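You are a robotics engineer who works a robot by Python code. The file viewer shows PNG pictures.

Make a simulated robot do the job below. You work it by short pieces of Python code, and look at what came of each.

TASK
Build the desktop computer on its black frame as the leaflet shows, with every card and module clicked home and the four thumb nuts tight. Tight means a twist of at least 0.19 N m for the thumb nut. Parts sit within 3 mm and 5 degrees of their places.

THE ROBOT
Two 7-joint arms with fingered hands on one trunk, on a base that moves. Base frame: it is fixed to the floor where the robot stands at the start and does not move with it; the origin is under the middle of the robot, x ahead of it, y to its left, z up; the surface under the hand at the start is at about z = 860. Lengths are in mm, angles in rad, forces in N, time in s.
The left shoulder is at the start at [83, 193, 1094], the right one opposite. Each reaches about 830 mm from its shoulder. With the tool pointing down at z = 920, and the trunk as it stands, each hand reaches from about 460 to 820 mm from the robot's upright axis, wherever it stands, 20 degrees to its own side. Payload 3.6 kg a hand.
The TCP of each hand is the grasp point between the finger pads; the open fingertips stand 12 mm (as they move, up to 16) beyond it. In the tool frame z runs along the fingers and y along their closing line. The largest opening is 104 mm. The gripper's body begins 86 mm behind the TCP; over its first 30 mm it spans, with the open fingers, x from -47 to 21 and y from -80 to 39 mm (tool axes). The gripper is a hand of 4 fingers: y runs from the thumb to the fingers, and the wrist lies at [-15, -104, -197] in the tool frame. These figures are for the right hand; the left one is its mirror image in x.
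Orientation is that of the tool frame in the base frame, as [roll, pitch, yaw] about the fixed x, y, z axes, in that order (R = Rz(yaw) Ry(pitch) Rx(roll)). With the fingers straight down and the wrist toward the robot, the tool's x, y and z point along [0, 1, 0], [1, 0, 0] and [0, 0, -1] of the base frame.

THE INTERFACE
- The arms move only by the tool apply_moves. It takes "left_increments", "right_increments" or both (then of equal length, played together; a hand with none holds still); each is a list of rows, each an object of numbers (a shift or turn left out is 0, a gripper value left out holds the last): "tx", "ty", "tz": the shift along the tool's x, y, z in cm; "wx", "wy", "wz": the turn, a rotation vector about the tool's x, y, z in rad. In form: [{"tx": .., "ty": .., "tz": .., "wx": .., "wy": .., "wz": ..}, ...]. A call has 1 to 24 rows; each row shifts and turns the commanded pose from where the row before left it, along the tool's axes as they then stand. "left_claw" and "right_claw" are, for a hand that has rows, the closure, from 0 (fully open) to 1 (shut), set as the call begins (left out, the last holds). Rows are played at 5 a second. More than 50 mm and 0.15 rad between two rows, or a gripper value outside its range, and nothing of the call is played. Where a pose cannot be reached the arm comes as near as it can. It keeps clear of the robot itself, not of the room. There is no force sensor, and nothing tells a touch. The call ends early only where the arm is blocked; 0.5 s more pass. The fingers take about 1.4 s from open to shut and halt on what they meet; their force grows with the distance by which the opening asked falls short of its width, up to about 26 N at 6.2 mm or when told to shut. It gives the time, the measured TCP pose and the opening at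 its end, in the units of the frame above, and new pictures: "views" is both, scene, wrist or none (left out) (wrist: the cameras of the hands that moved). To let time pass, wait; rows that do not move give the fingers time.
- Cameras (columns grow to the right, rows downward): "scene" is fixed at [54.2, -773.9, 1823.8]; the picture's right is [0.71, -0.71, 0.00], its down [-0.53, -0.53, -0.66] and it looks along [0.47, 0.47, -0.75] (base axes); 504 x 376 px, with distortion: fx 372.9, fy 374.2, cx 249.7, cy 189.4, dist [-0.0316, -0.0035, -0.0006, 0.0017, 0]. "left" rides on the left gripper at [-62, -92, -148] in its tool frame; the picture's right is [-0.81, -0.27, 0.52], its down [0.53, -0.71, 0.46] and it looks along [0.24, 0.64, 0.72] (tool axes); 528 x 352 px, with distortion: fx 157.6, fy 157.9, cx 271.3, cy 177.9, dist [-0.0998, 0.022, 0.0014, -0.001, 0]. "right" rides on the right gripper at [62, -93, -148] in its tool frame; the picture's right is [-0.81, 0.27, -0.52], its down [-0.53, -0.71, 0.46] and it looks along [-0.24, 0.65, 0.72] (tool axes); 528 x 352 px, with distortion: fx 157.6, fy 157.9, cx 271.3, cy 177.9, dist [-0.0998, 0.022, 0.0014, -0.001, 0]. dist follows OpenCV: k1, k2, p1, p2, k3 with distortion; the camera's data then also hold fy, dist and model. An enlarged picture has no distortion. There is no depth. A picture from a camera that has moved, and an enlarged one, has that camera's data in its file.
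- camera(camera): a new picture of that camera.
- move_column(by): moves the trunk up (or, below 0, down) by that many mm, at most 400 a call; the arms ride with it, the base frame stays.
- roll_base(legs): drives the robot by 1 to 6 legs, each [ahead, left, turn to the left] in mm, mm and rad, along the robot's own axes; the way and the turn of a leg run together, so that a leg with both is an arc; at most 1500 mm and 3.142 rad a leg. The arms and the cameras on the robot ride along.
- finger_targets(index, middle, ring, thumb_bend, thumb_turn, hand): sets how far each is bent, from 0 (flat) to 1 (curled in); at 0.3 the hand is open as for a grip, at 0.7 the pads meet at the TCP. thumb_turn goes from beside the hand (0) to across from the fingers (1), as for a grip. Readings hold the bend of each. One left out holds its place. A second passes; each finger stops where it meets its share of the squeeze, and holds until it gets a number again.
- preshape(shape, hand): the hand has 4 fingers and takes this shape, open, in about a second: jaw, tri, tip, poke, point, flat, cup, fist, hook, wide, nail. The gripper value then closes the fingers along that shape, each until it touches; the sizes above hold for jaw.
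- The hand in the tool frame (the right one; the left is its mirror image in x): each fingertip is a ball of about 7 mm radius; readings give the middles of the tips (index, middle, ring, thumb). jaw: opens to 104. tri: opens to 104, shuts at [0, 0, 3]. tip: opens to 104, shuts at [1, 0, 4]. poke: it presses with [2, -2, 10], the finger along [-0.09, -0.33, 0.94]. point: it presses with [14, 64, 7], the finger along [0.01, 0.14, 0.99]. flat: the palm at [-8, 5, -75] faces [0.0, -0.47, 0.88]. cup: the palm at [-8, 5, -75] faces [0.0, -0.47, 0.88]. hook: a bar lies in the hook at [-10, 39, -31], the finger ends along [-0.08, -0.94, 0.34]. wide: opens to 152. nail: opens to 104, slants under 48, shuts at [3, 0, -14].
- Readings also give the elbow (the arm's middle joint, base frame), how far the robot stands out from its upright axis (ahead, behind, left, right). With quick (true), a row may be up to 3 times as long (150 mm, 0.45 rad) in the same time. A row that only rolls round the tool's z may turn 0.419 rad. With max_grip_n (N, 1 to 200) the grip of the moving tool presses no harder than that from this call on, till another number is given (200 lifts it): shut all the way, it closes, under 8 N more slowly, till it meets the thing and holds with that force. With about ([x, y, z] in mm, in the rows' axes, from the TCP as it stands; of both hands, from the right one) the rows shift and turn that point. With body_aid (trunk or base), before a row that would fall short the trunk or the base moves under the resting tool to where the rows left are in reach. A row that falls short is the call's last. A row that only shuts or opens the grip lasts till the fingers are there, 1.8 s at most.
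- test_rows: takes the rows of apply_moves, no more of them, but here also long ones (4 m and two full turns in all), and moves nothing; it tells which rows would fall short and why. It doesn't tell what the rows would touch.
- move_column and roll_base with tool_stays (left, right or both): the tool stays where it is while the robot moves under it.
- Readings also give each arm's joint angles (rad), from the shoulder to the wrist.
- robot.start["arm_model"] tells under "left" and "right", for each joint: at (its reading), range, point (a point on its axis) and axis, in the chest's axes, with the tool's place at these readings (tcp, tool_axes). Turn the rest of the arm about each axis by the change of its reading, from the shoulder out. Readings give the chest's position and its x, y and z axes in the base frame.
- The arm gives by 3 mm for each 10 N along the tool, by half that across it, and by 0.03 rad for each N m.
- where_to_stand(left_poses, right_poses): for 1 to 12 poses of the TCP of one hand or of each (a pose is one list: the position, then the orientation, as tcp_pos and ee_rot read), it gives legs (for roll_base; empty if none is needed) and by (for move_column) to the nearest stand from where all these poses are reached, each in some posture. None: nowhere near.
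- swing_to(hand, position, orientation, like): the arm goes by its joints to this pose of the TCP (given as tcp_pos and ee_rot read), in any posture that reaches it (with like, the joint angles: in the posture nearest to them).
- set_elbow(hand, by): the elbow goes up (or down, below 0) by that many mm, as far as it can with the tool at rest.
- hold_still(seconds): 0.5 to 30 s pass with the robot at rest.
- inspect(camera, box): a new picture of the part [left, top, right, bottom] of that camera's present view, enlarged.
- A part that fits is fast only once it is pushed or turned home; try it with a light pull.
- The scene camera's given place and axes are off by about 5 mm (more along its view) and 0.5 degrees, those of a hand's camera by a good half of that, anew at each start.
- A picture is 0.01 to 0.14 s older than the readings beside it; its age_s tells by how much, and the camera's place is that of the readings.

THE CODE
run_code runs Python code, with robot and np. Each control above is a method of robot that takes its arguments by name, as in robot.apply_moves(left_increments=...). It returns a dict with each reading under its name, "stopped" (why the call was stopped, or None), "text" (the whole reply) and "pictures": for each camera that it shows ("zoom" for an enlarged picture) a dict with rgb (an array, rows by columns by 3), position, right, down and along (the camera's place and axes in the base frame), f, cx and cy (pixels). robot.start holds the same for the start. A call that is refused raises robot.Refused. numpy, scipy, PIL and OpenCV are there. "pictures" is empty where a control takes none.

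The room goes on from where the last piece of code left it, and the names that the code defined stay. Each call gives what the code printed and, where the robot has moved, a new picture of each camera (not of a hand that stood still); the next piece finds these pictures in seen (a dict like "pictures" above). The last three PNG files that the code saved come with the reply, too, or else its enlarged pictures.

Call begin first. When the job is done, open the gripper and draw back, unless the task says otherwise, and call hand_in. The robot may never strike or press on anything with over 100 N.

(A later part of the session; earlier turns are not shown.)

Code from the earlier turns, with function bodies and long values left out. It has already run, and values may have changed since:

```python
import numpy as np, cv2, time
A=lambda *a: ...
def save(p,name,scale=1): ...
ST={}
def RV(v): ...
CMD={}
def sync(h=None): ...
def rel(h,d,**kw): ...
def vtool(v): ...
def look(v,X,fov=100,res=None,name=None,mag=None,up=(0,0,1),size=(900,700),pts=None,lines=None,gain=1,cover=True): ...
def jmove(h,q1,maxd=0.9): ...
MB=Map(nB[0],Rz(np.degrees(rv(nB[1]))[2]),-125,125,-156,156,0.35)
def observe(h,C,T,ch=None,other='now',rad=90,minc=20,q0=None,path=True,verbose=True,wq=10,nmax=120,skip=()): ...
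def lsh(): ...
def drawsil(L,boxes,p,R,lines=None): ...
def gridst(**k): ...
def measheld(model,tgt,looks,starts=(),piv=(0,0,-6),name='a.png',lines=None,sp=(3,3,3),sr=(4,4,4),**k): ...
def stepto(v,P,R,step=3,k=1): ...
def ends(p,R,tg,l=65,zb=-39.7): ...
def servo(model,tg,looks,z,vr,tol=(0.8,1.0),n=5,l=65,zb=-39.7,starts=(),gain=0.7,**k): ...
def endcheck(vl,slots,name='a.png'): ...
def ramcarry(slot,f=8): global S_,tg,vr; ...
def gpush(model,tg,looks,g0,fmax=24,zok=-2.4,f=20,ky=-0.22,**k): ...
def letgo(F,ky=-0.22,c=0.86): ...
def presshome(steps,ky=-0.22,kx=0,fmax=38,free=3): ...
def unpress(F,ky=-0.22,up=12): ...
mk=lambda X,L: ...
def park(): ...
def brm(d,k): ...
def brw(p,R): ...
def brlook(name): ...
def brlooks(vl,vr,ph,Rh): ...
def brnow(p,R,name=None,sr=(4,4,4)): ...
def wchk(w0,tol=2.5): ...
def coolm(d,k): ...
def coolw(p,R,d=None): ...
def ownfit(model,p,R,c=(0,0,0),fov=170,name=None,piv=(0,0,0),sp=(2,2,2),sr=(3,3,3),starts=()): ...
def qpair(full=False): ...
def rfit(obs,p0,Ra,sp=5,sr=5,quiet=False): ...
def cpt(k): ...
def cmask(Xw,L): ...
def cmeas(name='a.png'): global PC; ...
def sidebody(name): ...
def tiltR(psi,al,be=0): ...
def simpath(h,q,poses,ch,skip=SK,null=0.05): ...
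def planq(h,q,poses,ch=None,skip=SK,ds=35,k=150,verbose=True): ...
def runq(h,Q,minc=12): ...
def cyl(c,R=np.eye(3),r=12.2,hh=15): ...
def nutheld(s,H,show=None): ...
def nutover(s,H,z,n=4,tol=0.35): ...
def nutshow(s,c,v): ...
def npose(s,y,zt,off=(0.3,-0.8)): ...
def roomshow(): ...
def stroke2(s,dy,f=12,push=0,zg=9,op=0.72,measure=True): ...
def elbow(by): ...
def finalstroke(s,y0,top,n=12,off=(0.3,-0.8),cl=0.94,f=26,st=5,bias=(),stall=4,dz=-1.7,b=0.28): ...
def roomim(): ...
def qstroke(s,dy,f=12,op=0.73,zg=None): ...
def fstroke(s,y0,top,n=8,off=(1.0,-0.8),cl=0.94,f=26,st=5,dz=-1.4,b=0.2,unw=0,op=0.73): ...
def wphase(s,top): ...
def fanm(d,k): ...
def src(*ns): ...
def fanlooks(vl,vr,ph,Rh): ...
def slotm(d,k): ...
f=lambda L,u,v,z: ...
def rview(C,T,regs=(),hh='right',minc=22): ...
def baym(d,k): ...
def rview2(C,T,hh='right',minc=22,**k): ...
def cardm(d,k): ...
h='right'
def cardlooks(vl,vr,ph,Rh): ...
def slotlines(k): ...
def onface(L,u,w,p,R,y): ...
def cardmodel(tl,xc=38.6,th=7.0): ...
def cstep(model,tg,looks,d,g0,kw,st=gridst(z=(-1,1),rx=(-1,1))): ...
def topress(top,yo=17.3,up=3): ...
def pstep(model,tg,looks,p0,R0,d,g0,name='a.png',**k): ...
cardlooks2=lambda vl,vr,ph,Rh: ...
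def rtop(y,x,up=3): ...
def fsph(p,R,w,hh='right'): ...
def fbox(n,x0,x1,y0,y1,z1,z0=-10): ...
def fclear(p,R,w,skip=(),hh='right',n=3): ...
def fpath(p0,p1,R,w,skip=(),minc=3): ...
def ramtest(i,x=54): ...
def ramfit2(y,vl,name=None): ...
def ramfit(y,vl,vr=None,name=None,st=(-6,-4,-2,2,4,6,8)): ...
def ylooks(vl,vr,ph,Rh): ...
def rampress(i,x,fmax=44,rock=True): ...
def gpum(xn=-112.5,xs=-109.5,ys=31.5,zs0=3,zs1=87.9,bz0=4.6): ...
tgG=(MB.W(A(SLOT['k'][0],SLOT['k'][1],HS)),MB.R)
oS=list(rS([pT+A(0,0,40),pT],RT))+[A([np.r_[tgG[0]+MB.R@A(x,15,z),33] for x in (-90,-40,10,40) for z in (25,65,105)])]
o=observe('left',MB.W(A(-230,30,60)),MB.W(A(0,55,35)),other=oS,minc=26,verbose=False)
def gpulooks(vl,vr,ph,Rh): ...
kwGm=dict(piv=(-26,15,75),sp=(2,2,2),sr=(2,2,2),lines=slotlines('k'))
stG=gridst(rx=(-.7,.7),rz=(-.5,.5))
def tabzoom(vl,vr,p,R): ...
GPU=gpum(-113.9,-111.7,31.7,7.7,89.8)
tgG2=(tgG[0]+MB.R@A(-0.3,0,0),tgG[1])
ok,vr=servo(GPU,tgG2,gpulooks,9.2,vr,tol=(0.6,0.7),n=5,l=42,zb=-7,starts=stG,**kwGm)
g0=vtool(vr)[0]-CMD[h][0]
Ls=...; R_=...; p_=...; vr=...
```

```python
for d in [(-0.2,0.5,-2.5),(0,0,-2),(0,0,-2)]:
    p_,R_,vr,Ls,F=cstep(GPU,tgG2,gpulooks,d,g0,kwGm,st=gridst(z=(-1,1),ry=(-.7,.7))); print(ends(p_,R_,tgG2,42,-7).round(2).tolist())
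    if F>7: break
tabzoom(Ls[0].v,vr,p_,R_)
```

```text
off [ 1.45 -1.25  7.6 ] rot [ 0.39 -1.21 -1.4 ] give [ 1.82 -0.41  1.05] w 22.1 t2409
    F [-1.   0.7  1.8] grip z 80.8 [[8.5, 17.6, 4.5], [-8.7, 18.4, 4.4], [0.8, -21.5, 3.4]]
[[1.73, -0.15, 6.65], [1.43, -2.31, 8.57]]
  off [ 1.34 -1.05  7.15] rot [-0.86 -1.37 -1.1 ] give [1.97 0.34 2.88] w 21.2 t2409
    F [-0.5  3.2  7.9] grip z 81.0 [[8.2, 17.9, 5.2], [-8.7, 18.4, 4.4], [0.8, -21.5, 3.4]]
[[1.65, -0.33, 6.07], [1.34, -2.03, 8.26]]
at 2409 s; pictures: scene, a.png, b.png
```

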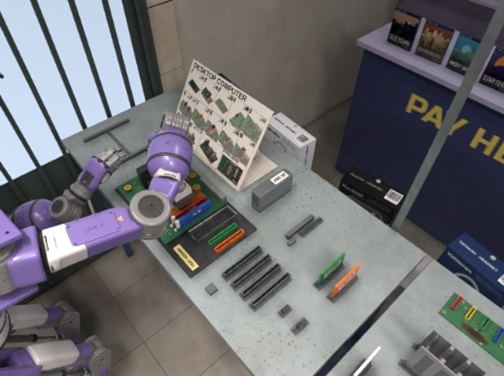

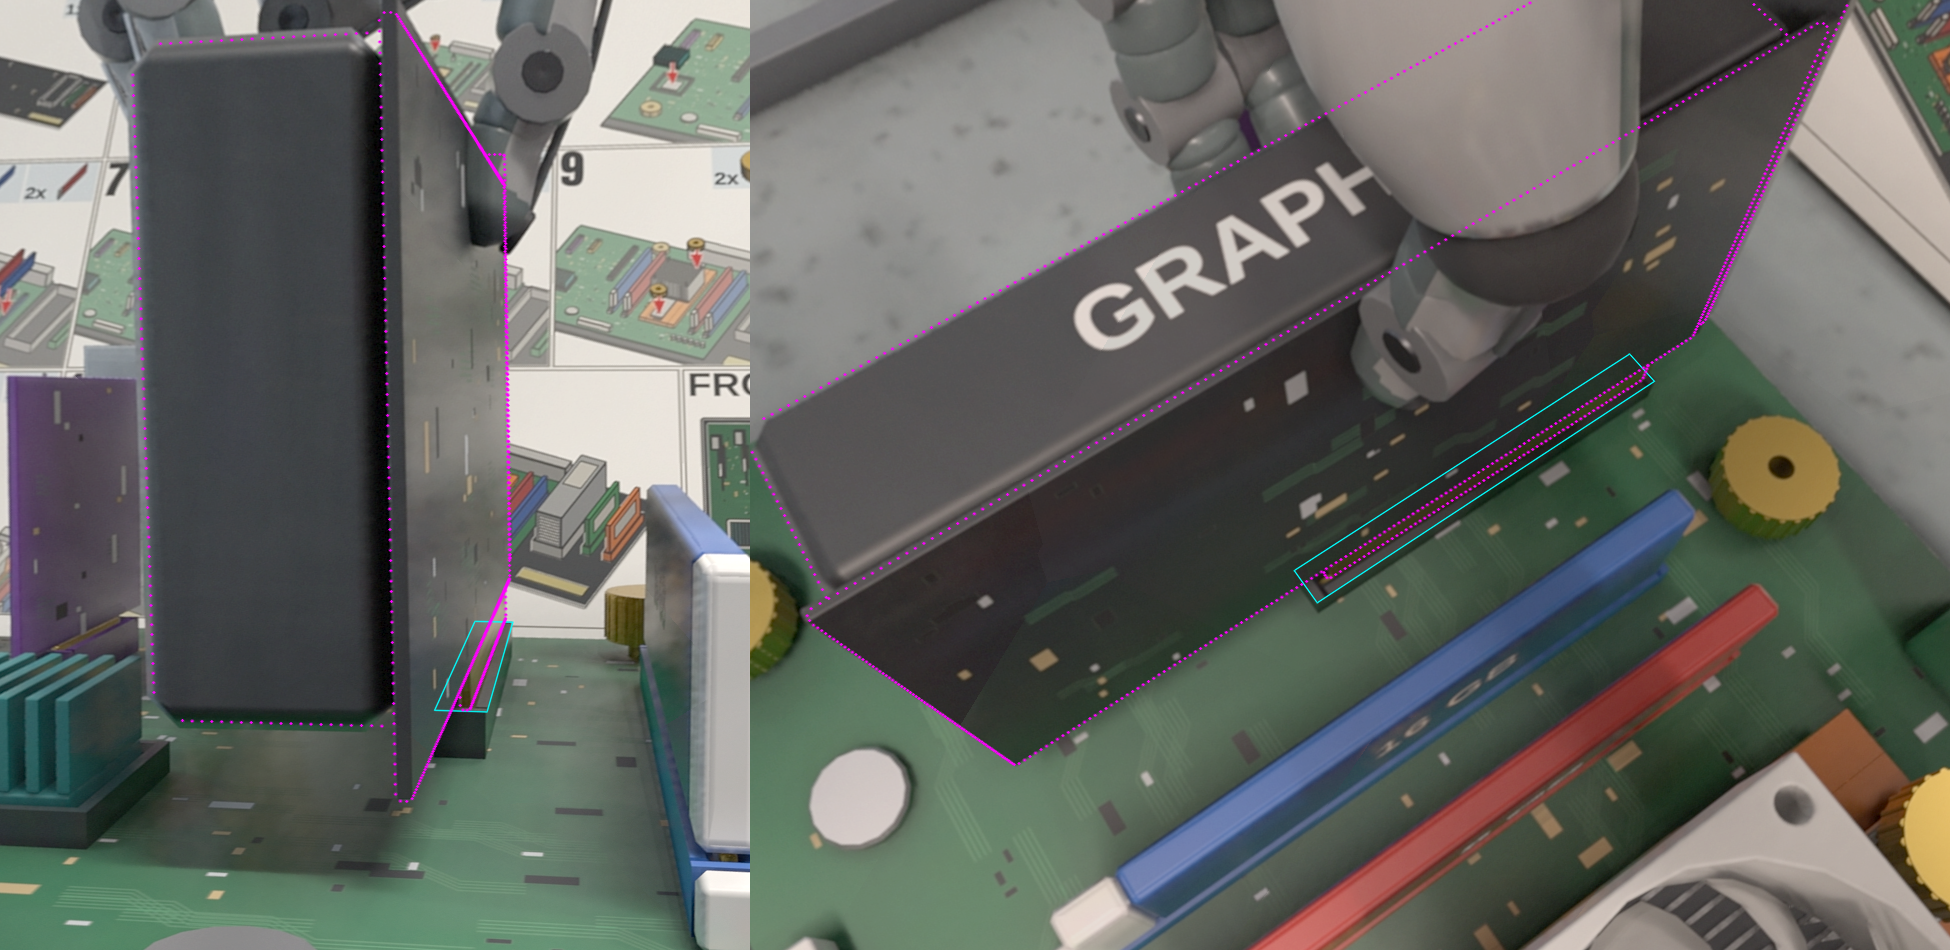

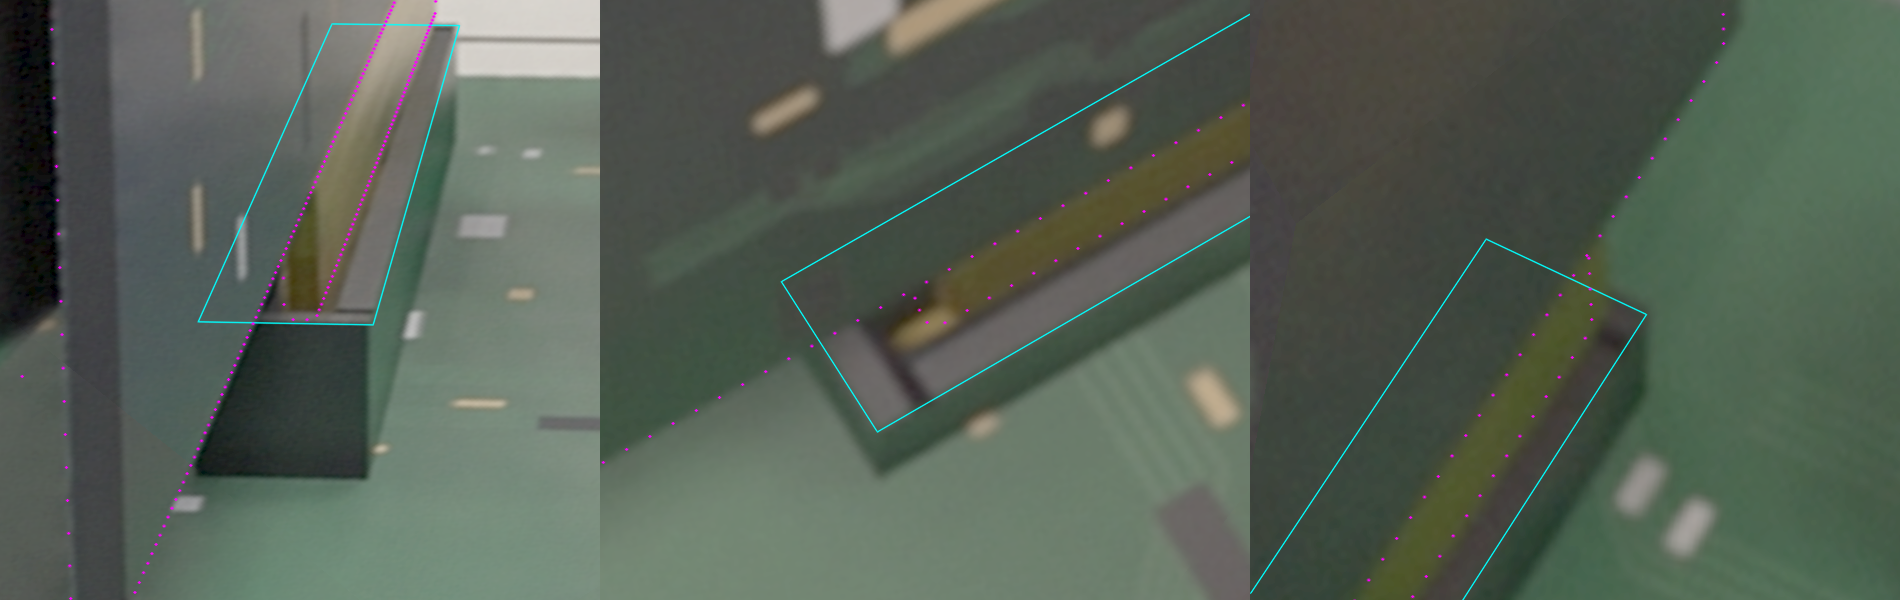

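```python
rel(h,(0,0,3.3),n=1,quiet=True)
p_,R_,vr,Ls=measheld(GPU,tgG2,gpulooks,stG,quiet=True,**kwGm); print(ends(p_,R_,tgG2,42,-7).round(2).tolist())
tgG2=(tgG[0]+MB.R@A(-0.6,0,0),tgG[1])
stepto(vr,tgG2[0]+A(0,0,8.3),tgG2[1],step=2,k=0.9)
p_,R_,vr,Ls=measheld(GPU,tgG2,gpulooks,stG,quiet=True,**kwGm); print(ends(p_,R_,tgG2,42,-7).round(2).tolist())
tabzoom(Ls[0].v,vr,p_,R_)
```

```text
off [ 0.94 -1.34  9.08] rot [-0.73 -0.73 -1.07] give [ 2.49 -0.12  1.64] w 20.8 t2410
[[1.17, -0.62, 8.46], [0.86, -2.3, 9.72]]
  off [0.88 0.63 7.78] rot [-0.47 -0.51  0.05] give [2.04 0.71 1.65] w 20.2 t2411
[[1.08, 0.57, 7.33], [0.78, 0.53, 8.26]]
at 2411 s; pictures: scene, a.png, b.png
```

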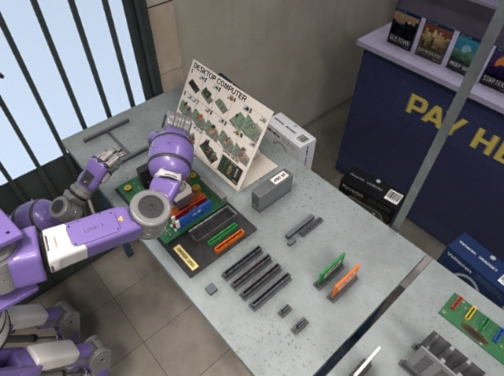

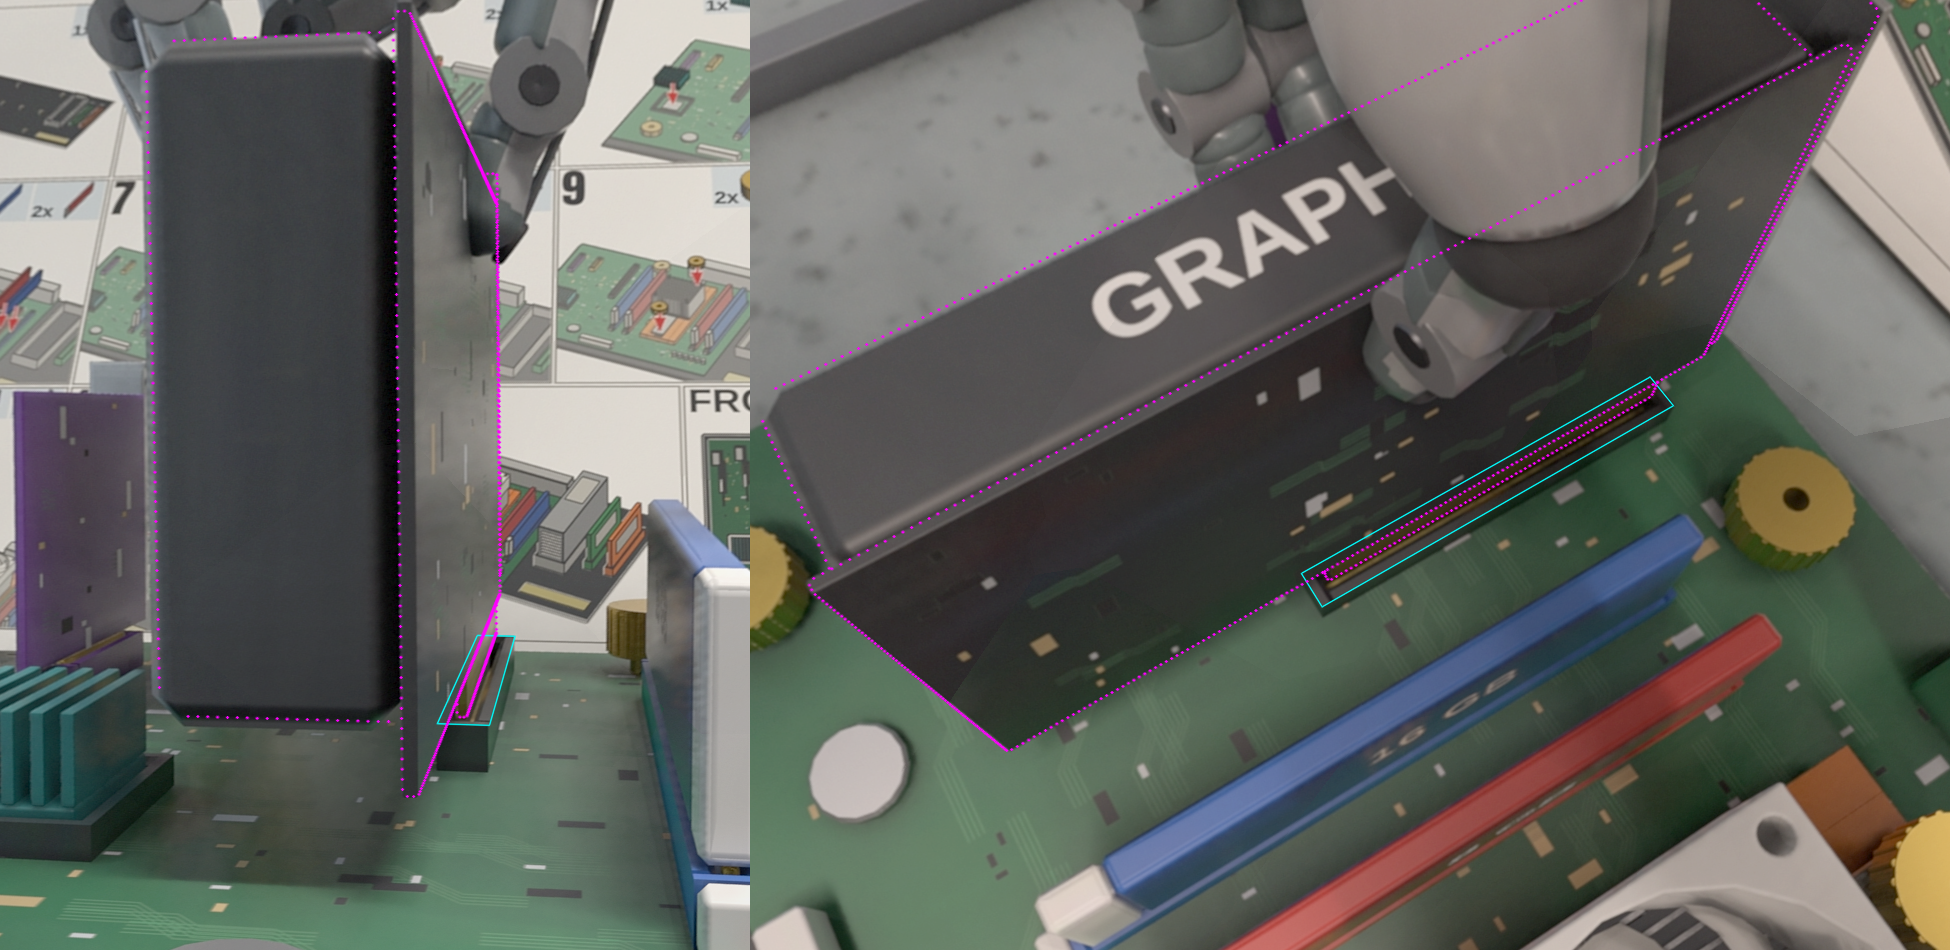

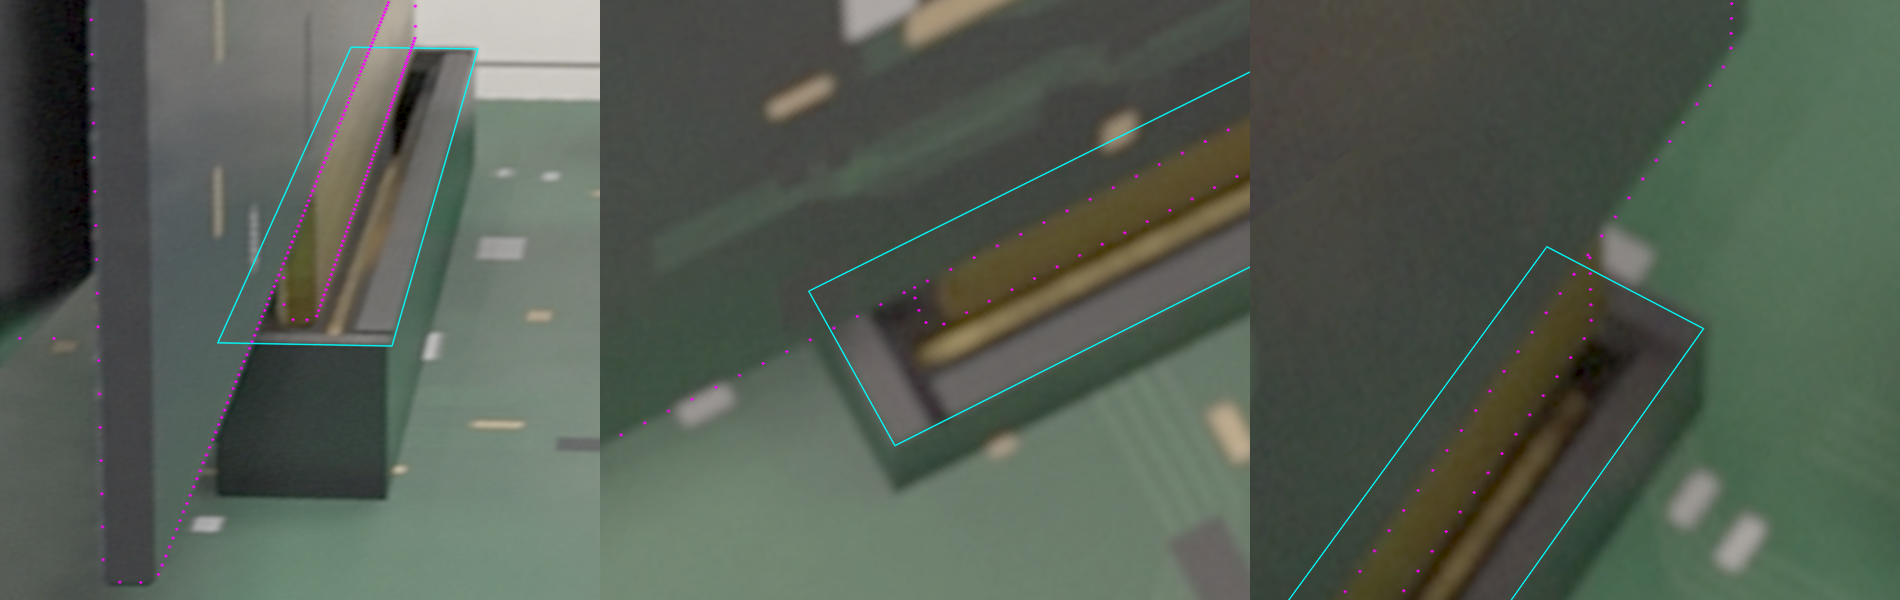

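```python
g0=vtool(vr)[0]-CMD[h][0]
for d in [(-1.2,-0.4,-1.5),(0,0,-2),(0,0,-2)]:
    p_,R_,vr,Ls,F=cstep(GPU,tgG2,gpulooks,d,g0,kwGm,st=gridst(z=(-1,1),ry=(-.7,.7))); print(ends(p_,R_,tgG2,42,-7).round(2).tolist())
    if F>7: break
tabzoom(Ls[0].v,vr,p_,R_)
```

```text
off [ 1.17 -0.78  5.91] rot [-0.79 -1.52 -0.29] give [1.64 0.4  1.11] w 19.2 t2412
    F [-1.3 -1.  -1.8] grip z 82.0 [[8.0, 15.4, 4.0], [-9.6, 17.1, 3.8], [-0.2, -19.9, 3.3]]
[[1.5, -0.64, 4.7], [1.16, -1.17, 7.14]]
  off [ 2.67 -0.43  5.16] rot [-0.39 -2.98 -0.08] give [1.35 0.02 2.08] w 19.2 t2413
    F [-2.3 -2.3  1.4] grip z 81.7 [[8.0, 15.4, 4.0], [-9.6, 17.1, 3.8], [-0.2, -19.9, 3.3]]
[[3.23, -0.39, 2.89], [2.79, -0.62, 7.47]]
  off [ 3.42 -0.38  5.13] rot [-0.67 -3.88 -0.08] give [1.02 0.44 2.99] w 19.2 t2414
    F [-3.4 -0.9  4.5] grip z 80.7 [[8.0, 15.4, 4.0], [-9.6, 17.1, 3.8], [-0.2, -19.9, 3.3]]
[[4.14, -0.39, 2.21], [3.62, -0.6, 8.11]]
at 2413 s; pictures: scene, right, a.png, b.png
```

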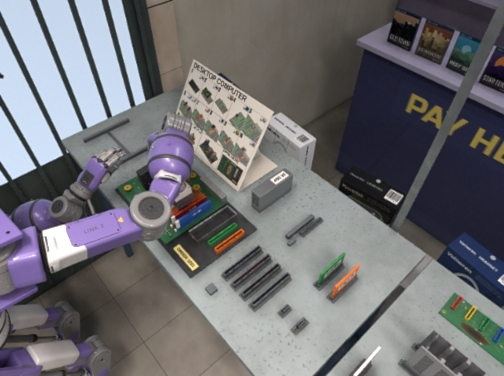

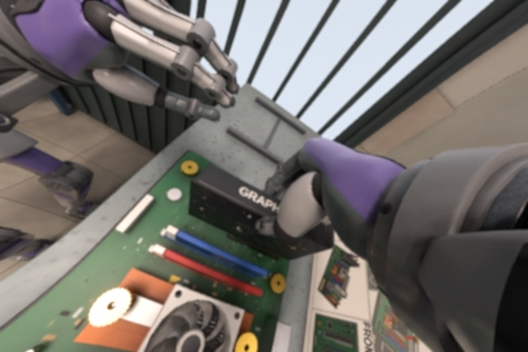

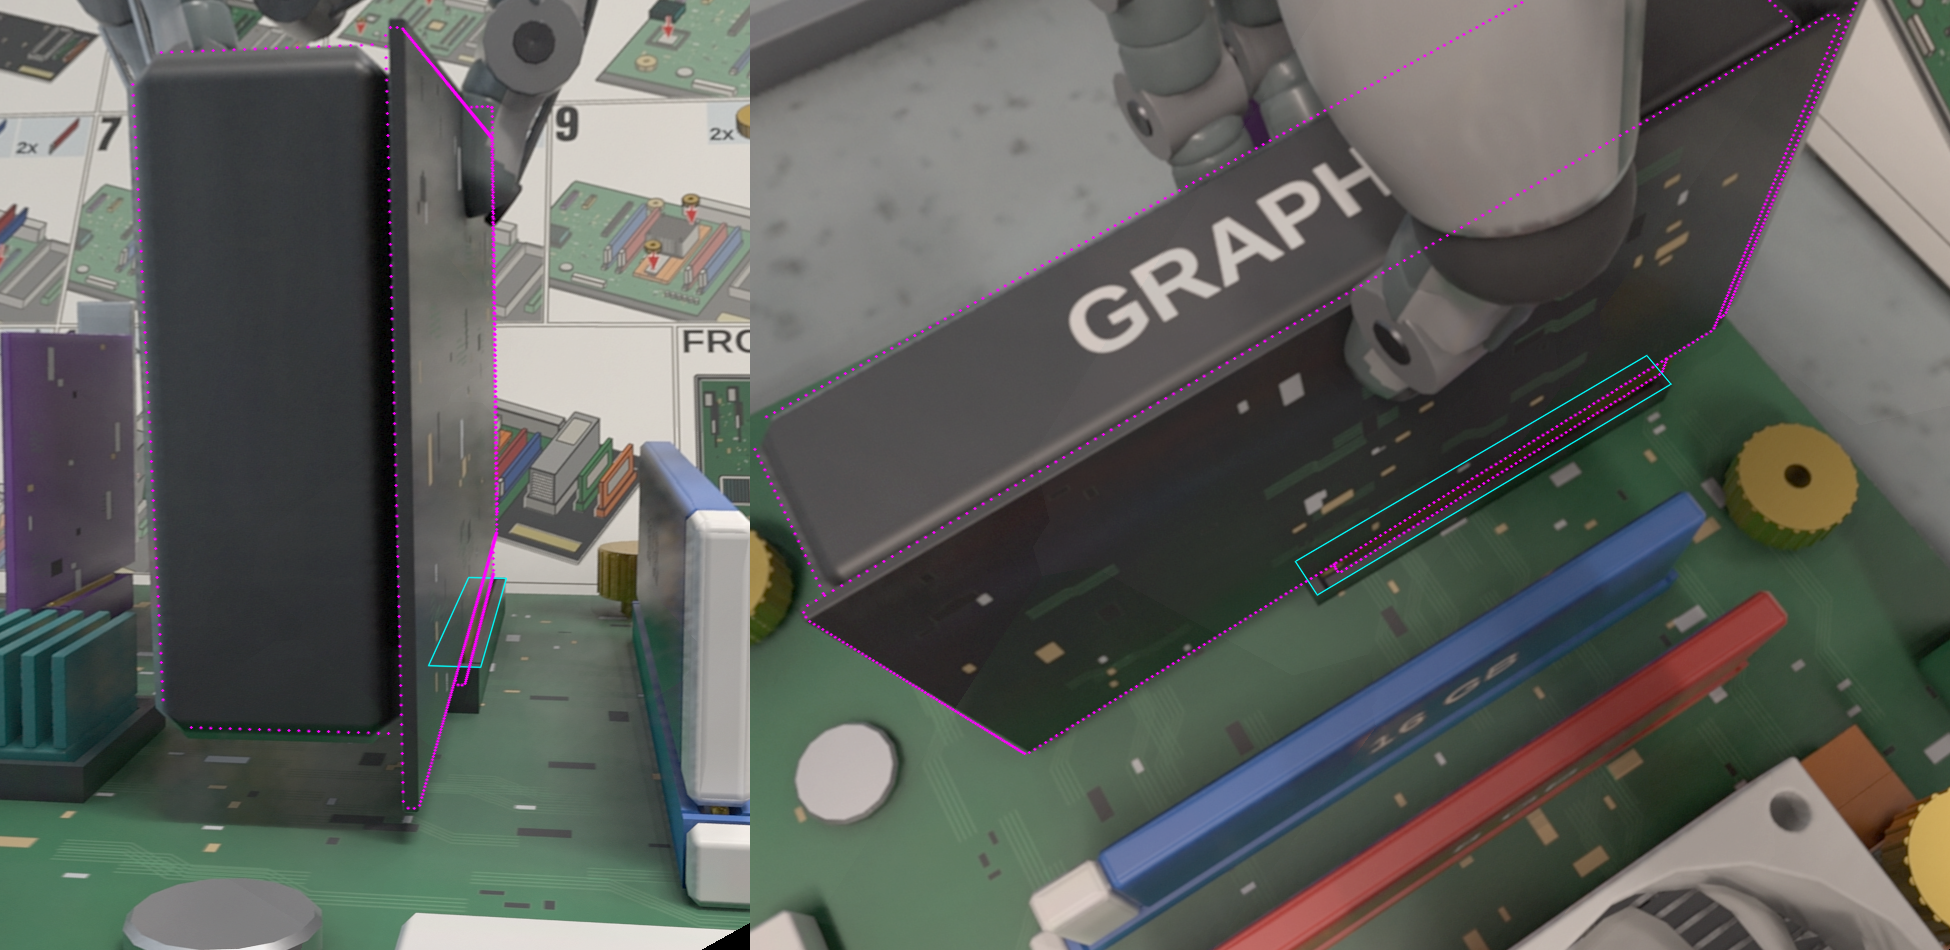

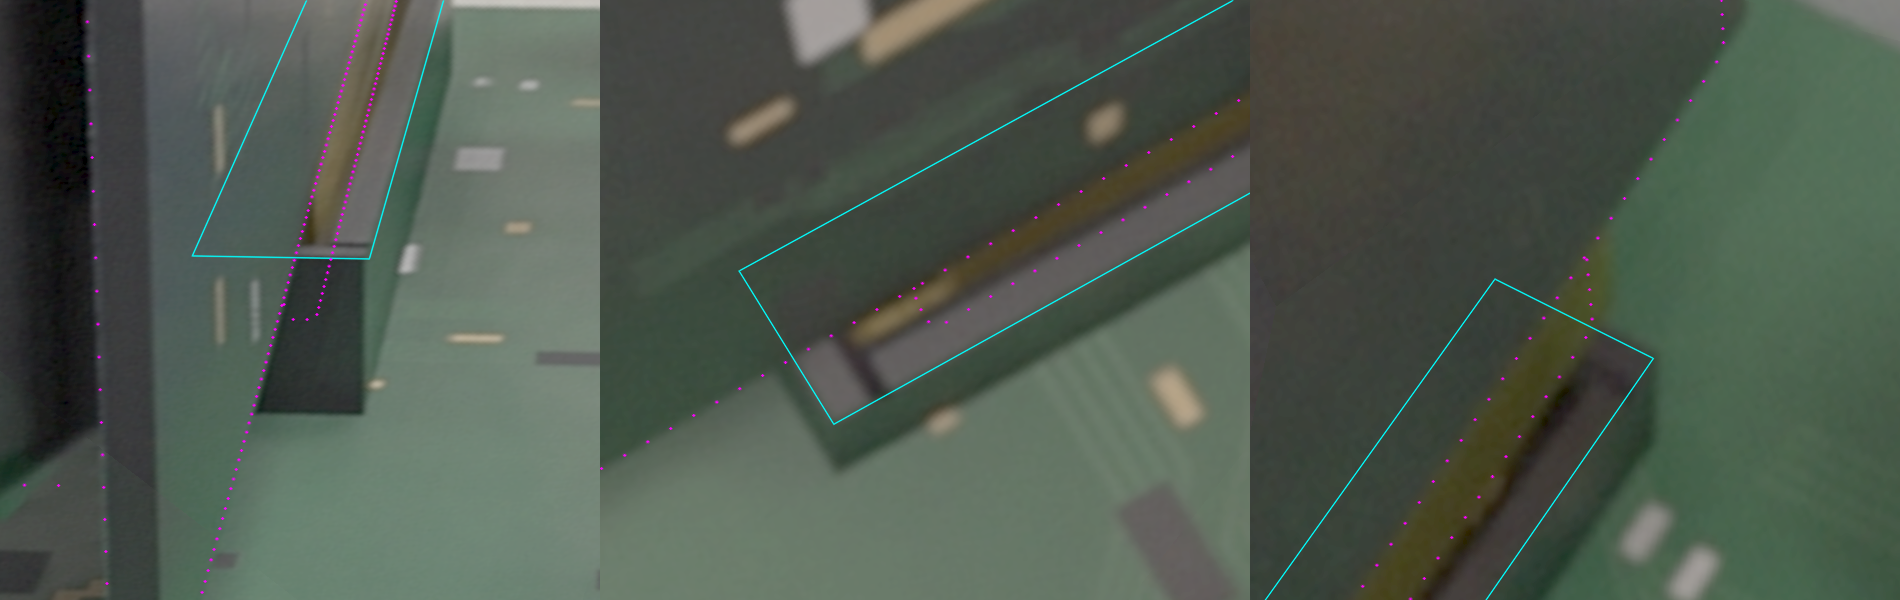

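```python
def gpose(xn,zn,pitch):
    R=tgG2[1]@RV(A(0,np.radians(pitch),0)); return tgG2[0]+tgG2[1]@A(-42+xn,0,-7+zn)-R@A(-42,0,-7),R
stepto(vr,*gpose(-1.0,3.6,-3.6),step=1.8)
p_,R_,vr,Ls=measheld(GPU,tgG2,gpulooks,gridst(z=(-1,1),ry=(-.7,.7)),quiet=True,**kwGm); print(ends(p_,R_,tgG2,42,-7).round(2).tolist())
tabzoom(Ls[0].v,vr,p_,R_)
```

```text
off [ 2.26 -0.07  4.72] rot [ 0.28 -4.68  0.53] give [ 2.62 -0.72  1.2 ] w 19.1 t2415
[[3.12, -0.38, 1.21], [2.49, 0.25, 8.29]]
at 2415 s; pictures: scene, a.png, b.png
```

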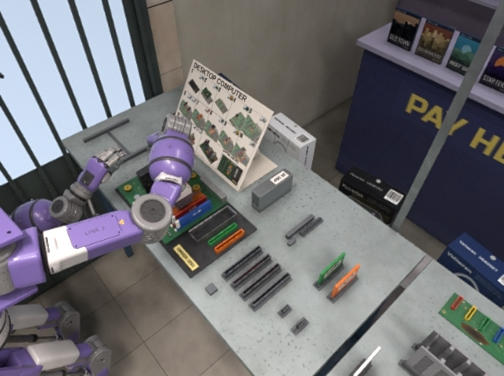

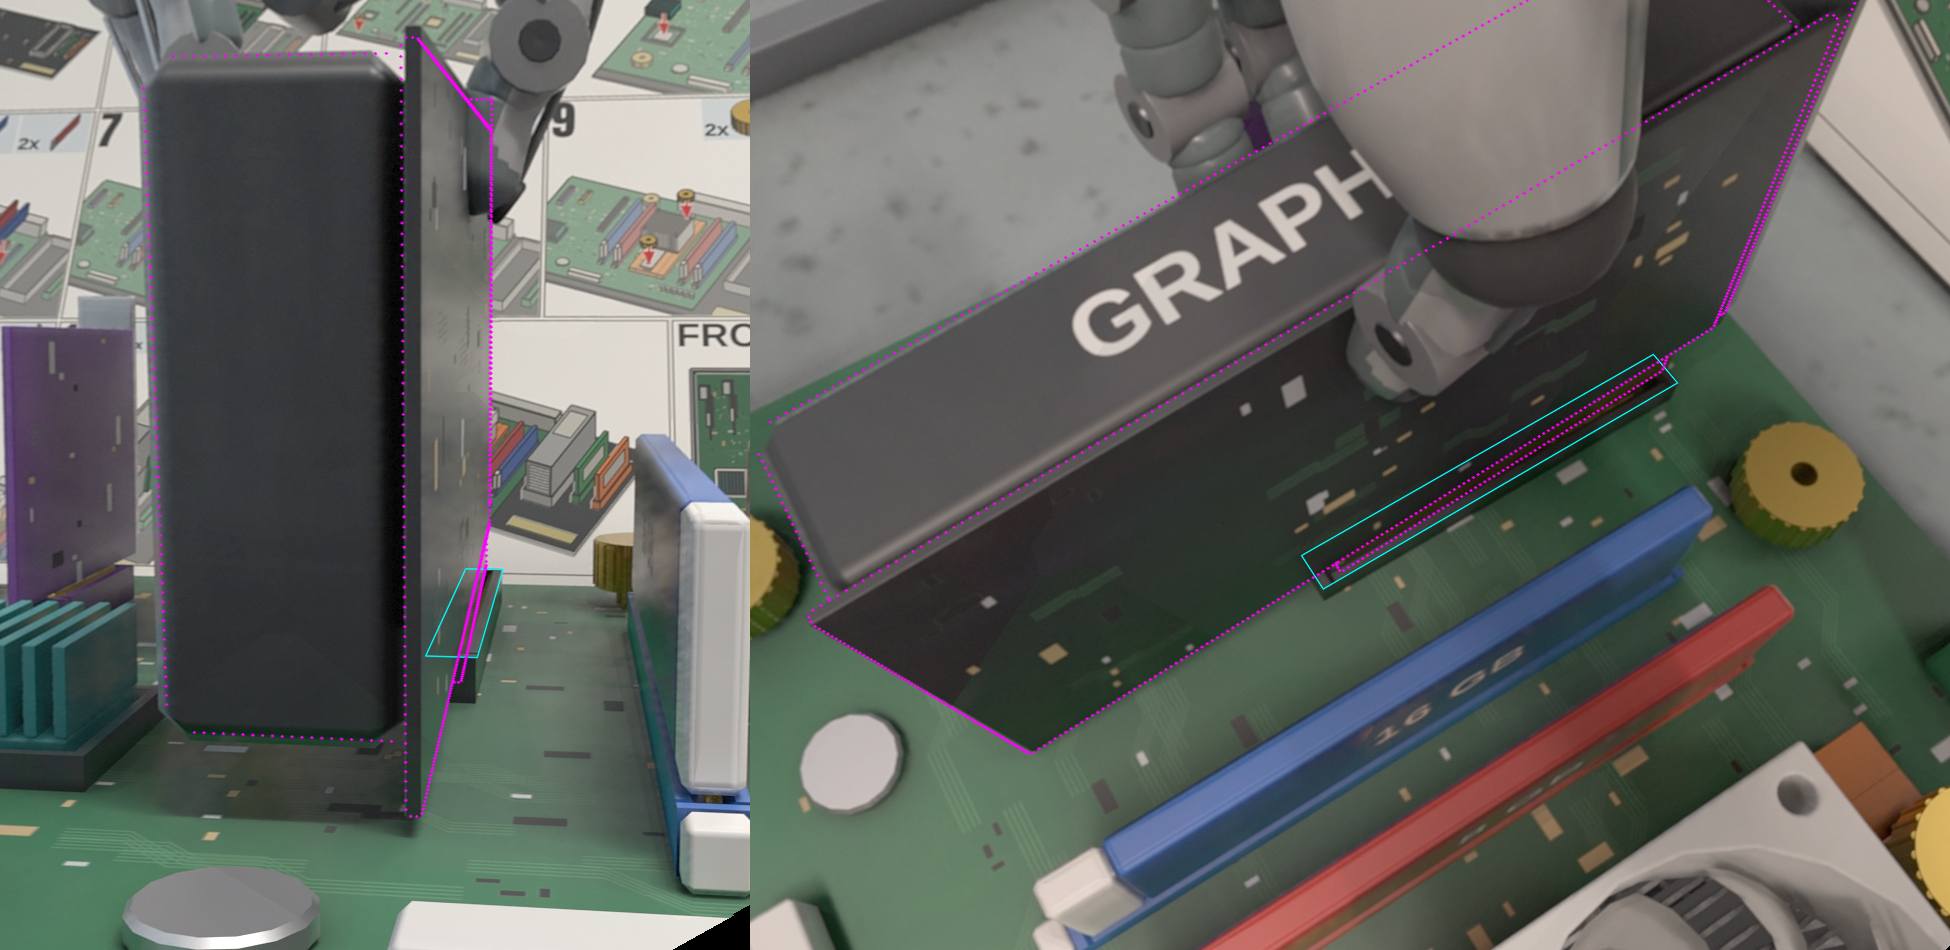

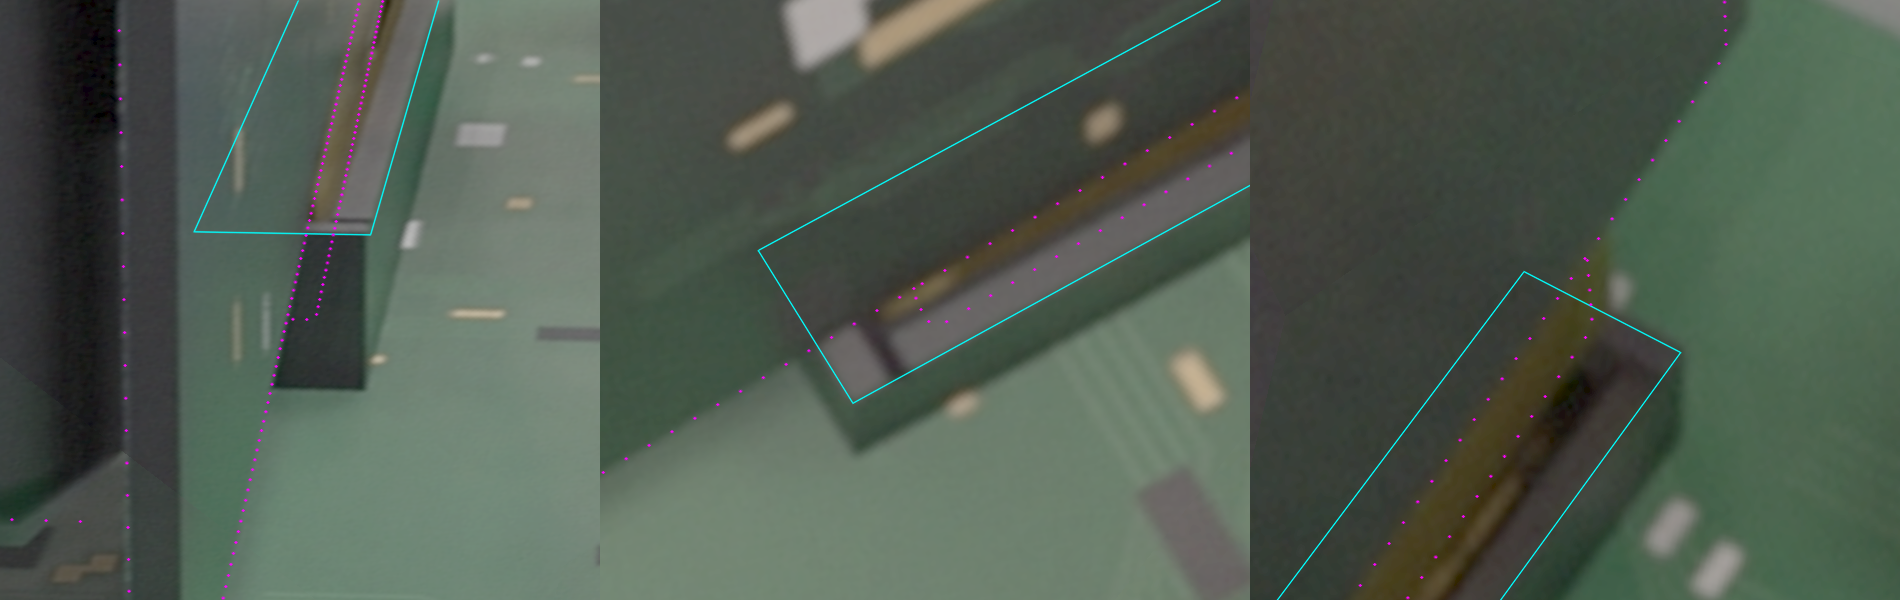

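```python
stG2=gridst(z=(-1,1),ry=(-.7,.7))
def gm():
    global p_,R_,vr,Ls
    p_,R_,vr,Ls=measheld(GPU,tgG2,gpulooks,stG2,quiet=True,**kwGm); e=ends(p_,R_,tgG2,42,-7); print('    ',e.round(2).tolist(),'grip z %.1f'%(vtool(vr)[0][2]-p_[2]),A(ST[h+'_fingertips'])[[0,1,3]].tolist()); return e
rel(h,(0,0,3.2),n=1,quiet=True); e=gm()
if e[0,2]>1.9:
    rel(h,MB.R@A(-(e[0,0]+1.3),0,0),n=2,quiet=True); e=gm()
tabzoom(Ls[0].v,vr,p_,R_)
```

```text
off [-0.91  0.21  6.41] rot [-0.12 -2.39  0.91] give [ 2.43 -0.14  0.77] w 19.0 t2415
     [[-0.41, -0.43, 4.55], [-0.86, 0.75, 8.3]] grip z 81.7 [[8.0, 15.4, 4.0], [-9.6, 17.1, 3.8], [-1.8, -19.9, 2.2]]
  off [-1.57  0.33  6.9 ] rot [-0.18 -2.37  1.02] give [2.56 0.08 1.21] w 19.1 t2416
     [[-1.07, -0.4, 5.05], [-1.53, 0.94, 8.77]] grip z 81.7 [[8.0, 15.4, 4.0], [-9.6, 17.1, 3.8], [-1.8, -19.9, 2.2]]
at 2416 s; pictures: scene, right, a.png, b.png
```

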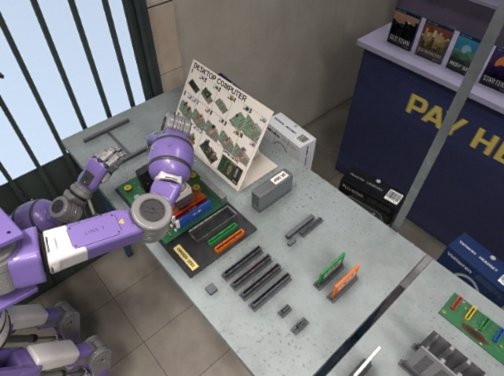

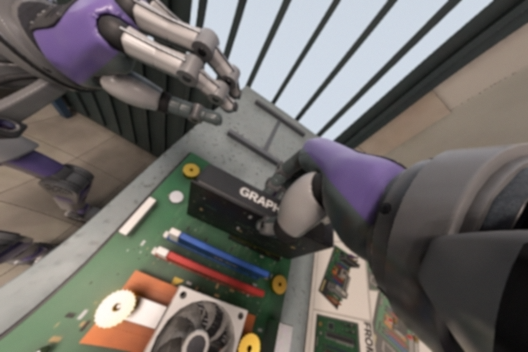

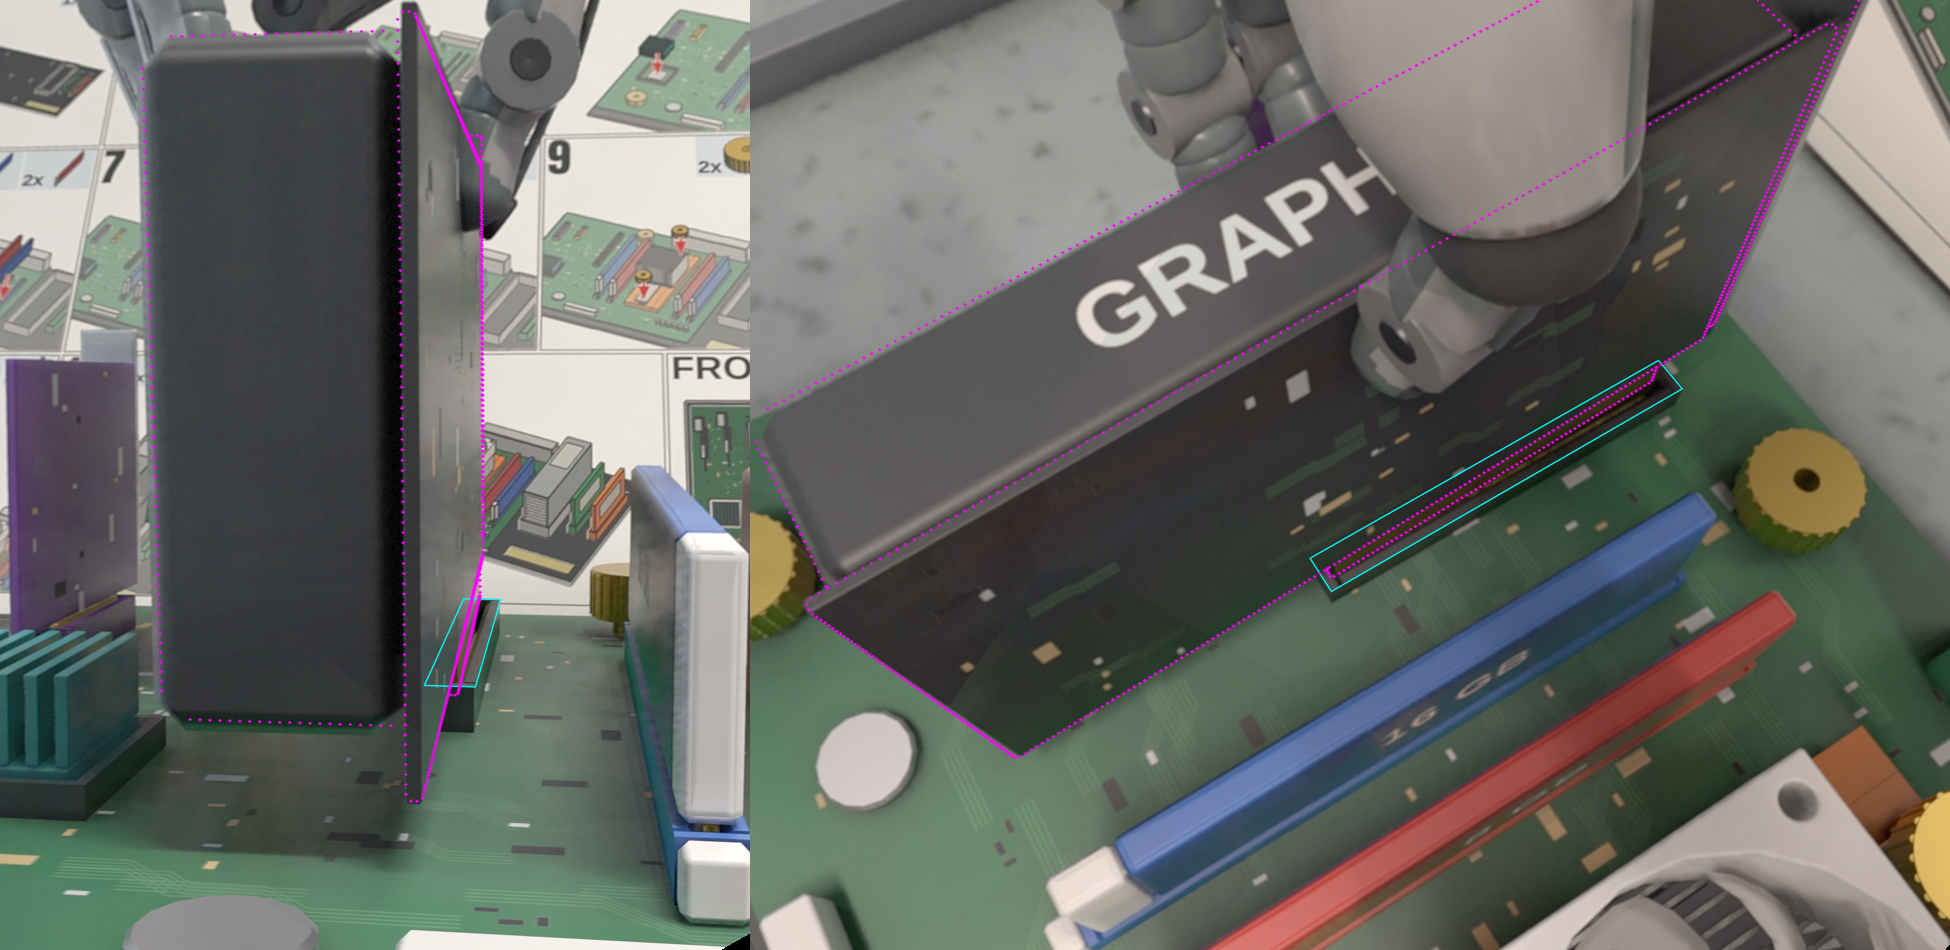

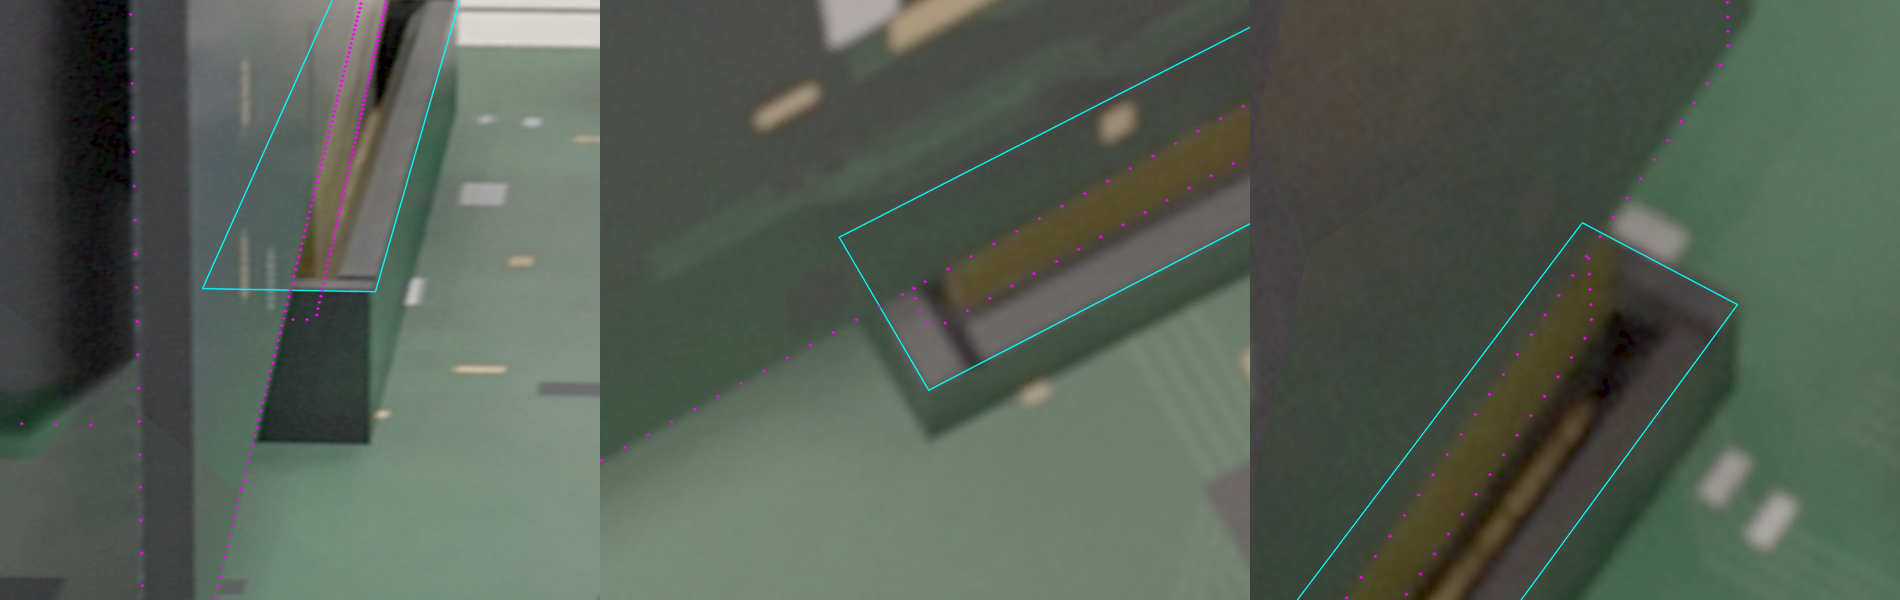

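```python
stepto(vr,*gpose(-1.3,4.4,0.2),step=1.5); e=gm()
g0=vtool(vr)[0]-CMD[h][0]
if e[1,2]<6:
    for d in [(0,0,-2),(0,-0.1,-1.7)]:
        rel(h,MB.R@A(*d),n=1,quiet=True); e=gm(); print('F',((vtool(vr)[0]-CMD[h][0]-g0)/0.3).round(1))
tabzoom(Ls[0].v,vr,p_,R_)
```

```text
off [-1.35 -0.16  3.88] rot [-0.07  0.48  0.36] give [ 2.98 -0.47  0.83] w 19.1 t2417
     [[-1.23, -0.4, 4.1], [-1.63, -0.02, 3.68]] grip z 82.8 [[9.5, 15.1, 4.0], [-8.5, 17.8, 3.7], [0.7, -20.3, 3.1]]
  off [-1.3  -0.16  2.7 ] rot [-0.11  0.53  0.38] give [ 3.15 -0.37  1.49] w 19.1 t2417
     [[-1.18, -0.4, 2.95], [-1.59, -0.02, 2.47]] grip z 82.7 [[9.5, 15.1, 4.0], [-8.5, 17.8, 3.7], [0.7, -20.3, 3.1]]
F [0.5 0.3 2.2]
  off [-0.74 -0.12  1.94] rot [-0.22 -0.13  0.34] give [2.87 0.02 1.76] w 19.1 t2418
     [[-0.54, -0.35, 1.71], [-0.96, -0.01, 2.2]] grip z 82.0 [[9.5, 15.1, 4.0], [-8.5, 17.8, 3.7], [0.7, -20.3, 3.1]]
F [-0.4  1.6  3.1]
at 2418 s; pictures: scene, right, a.png, b.png
```

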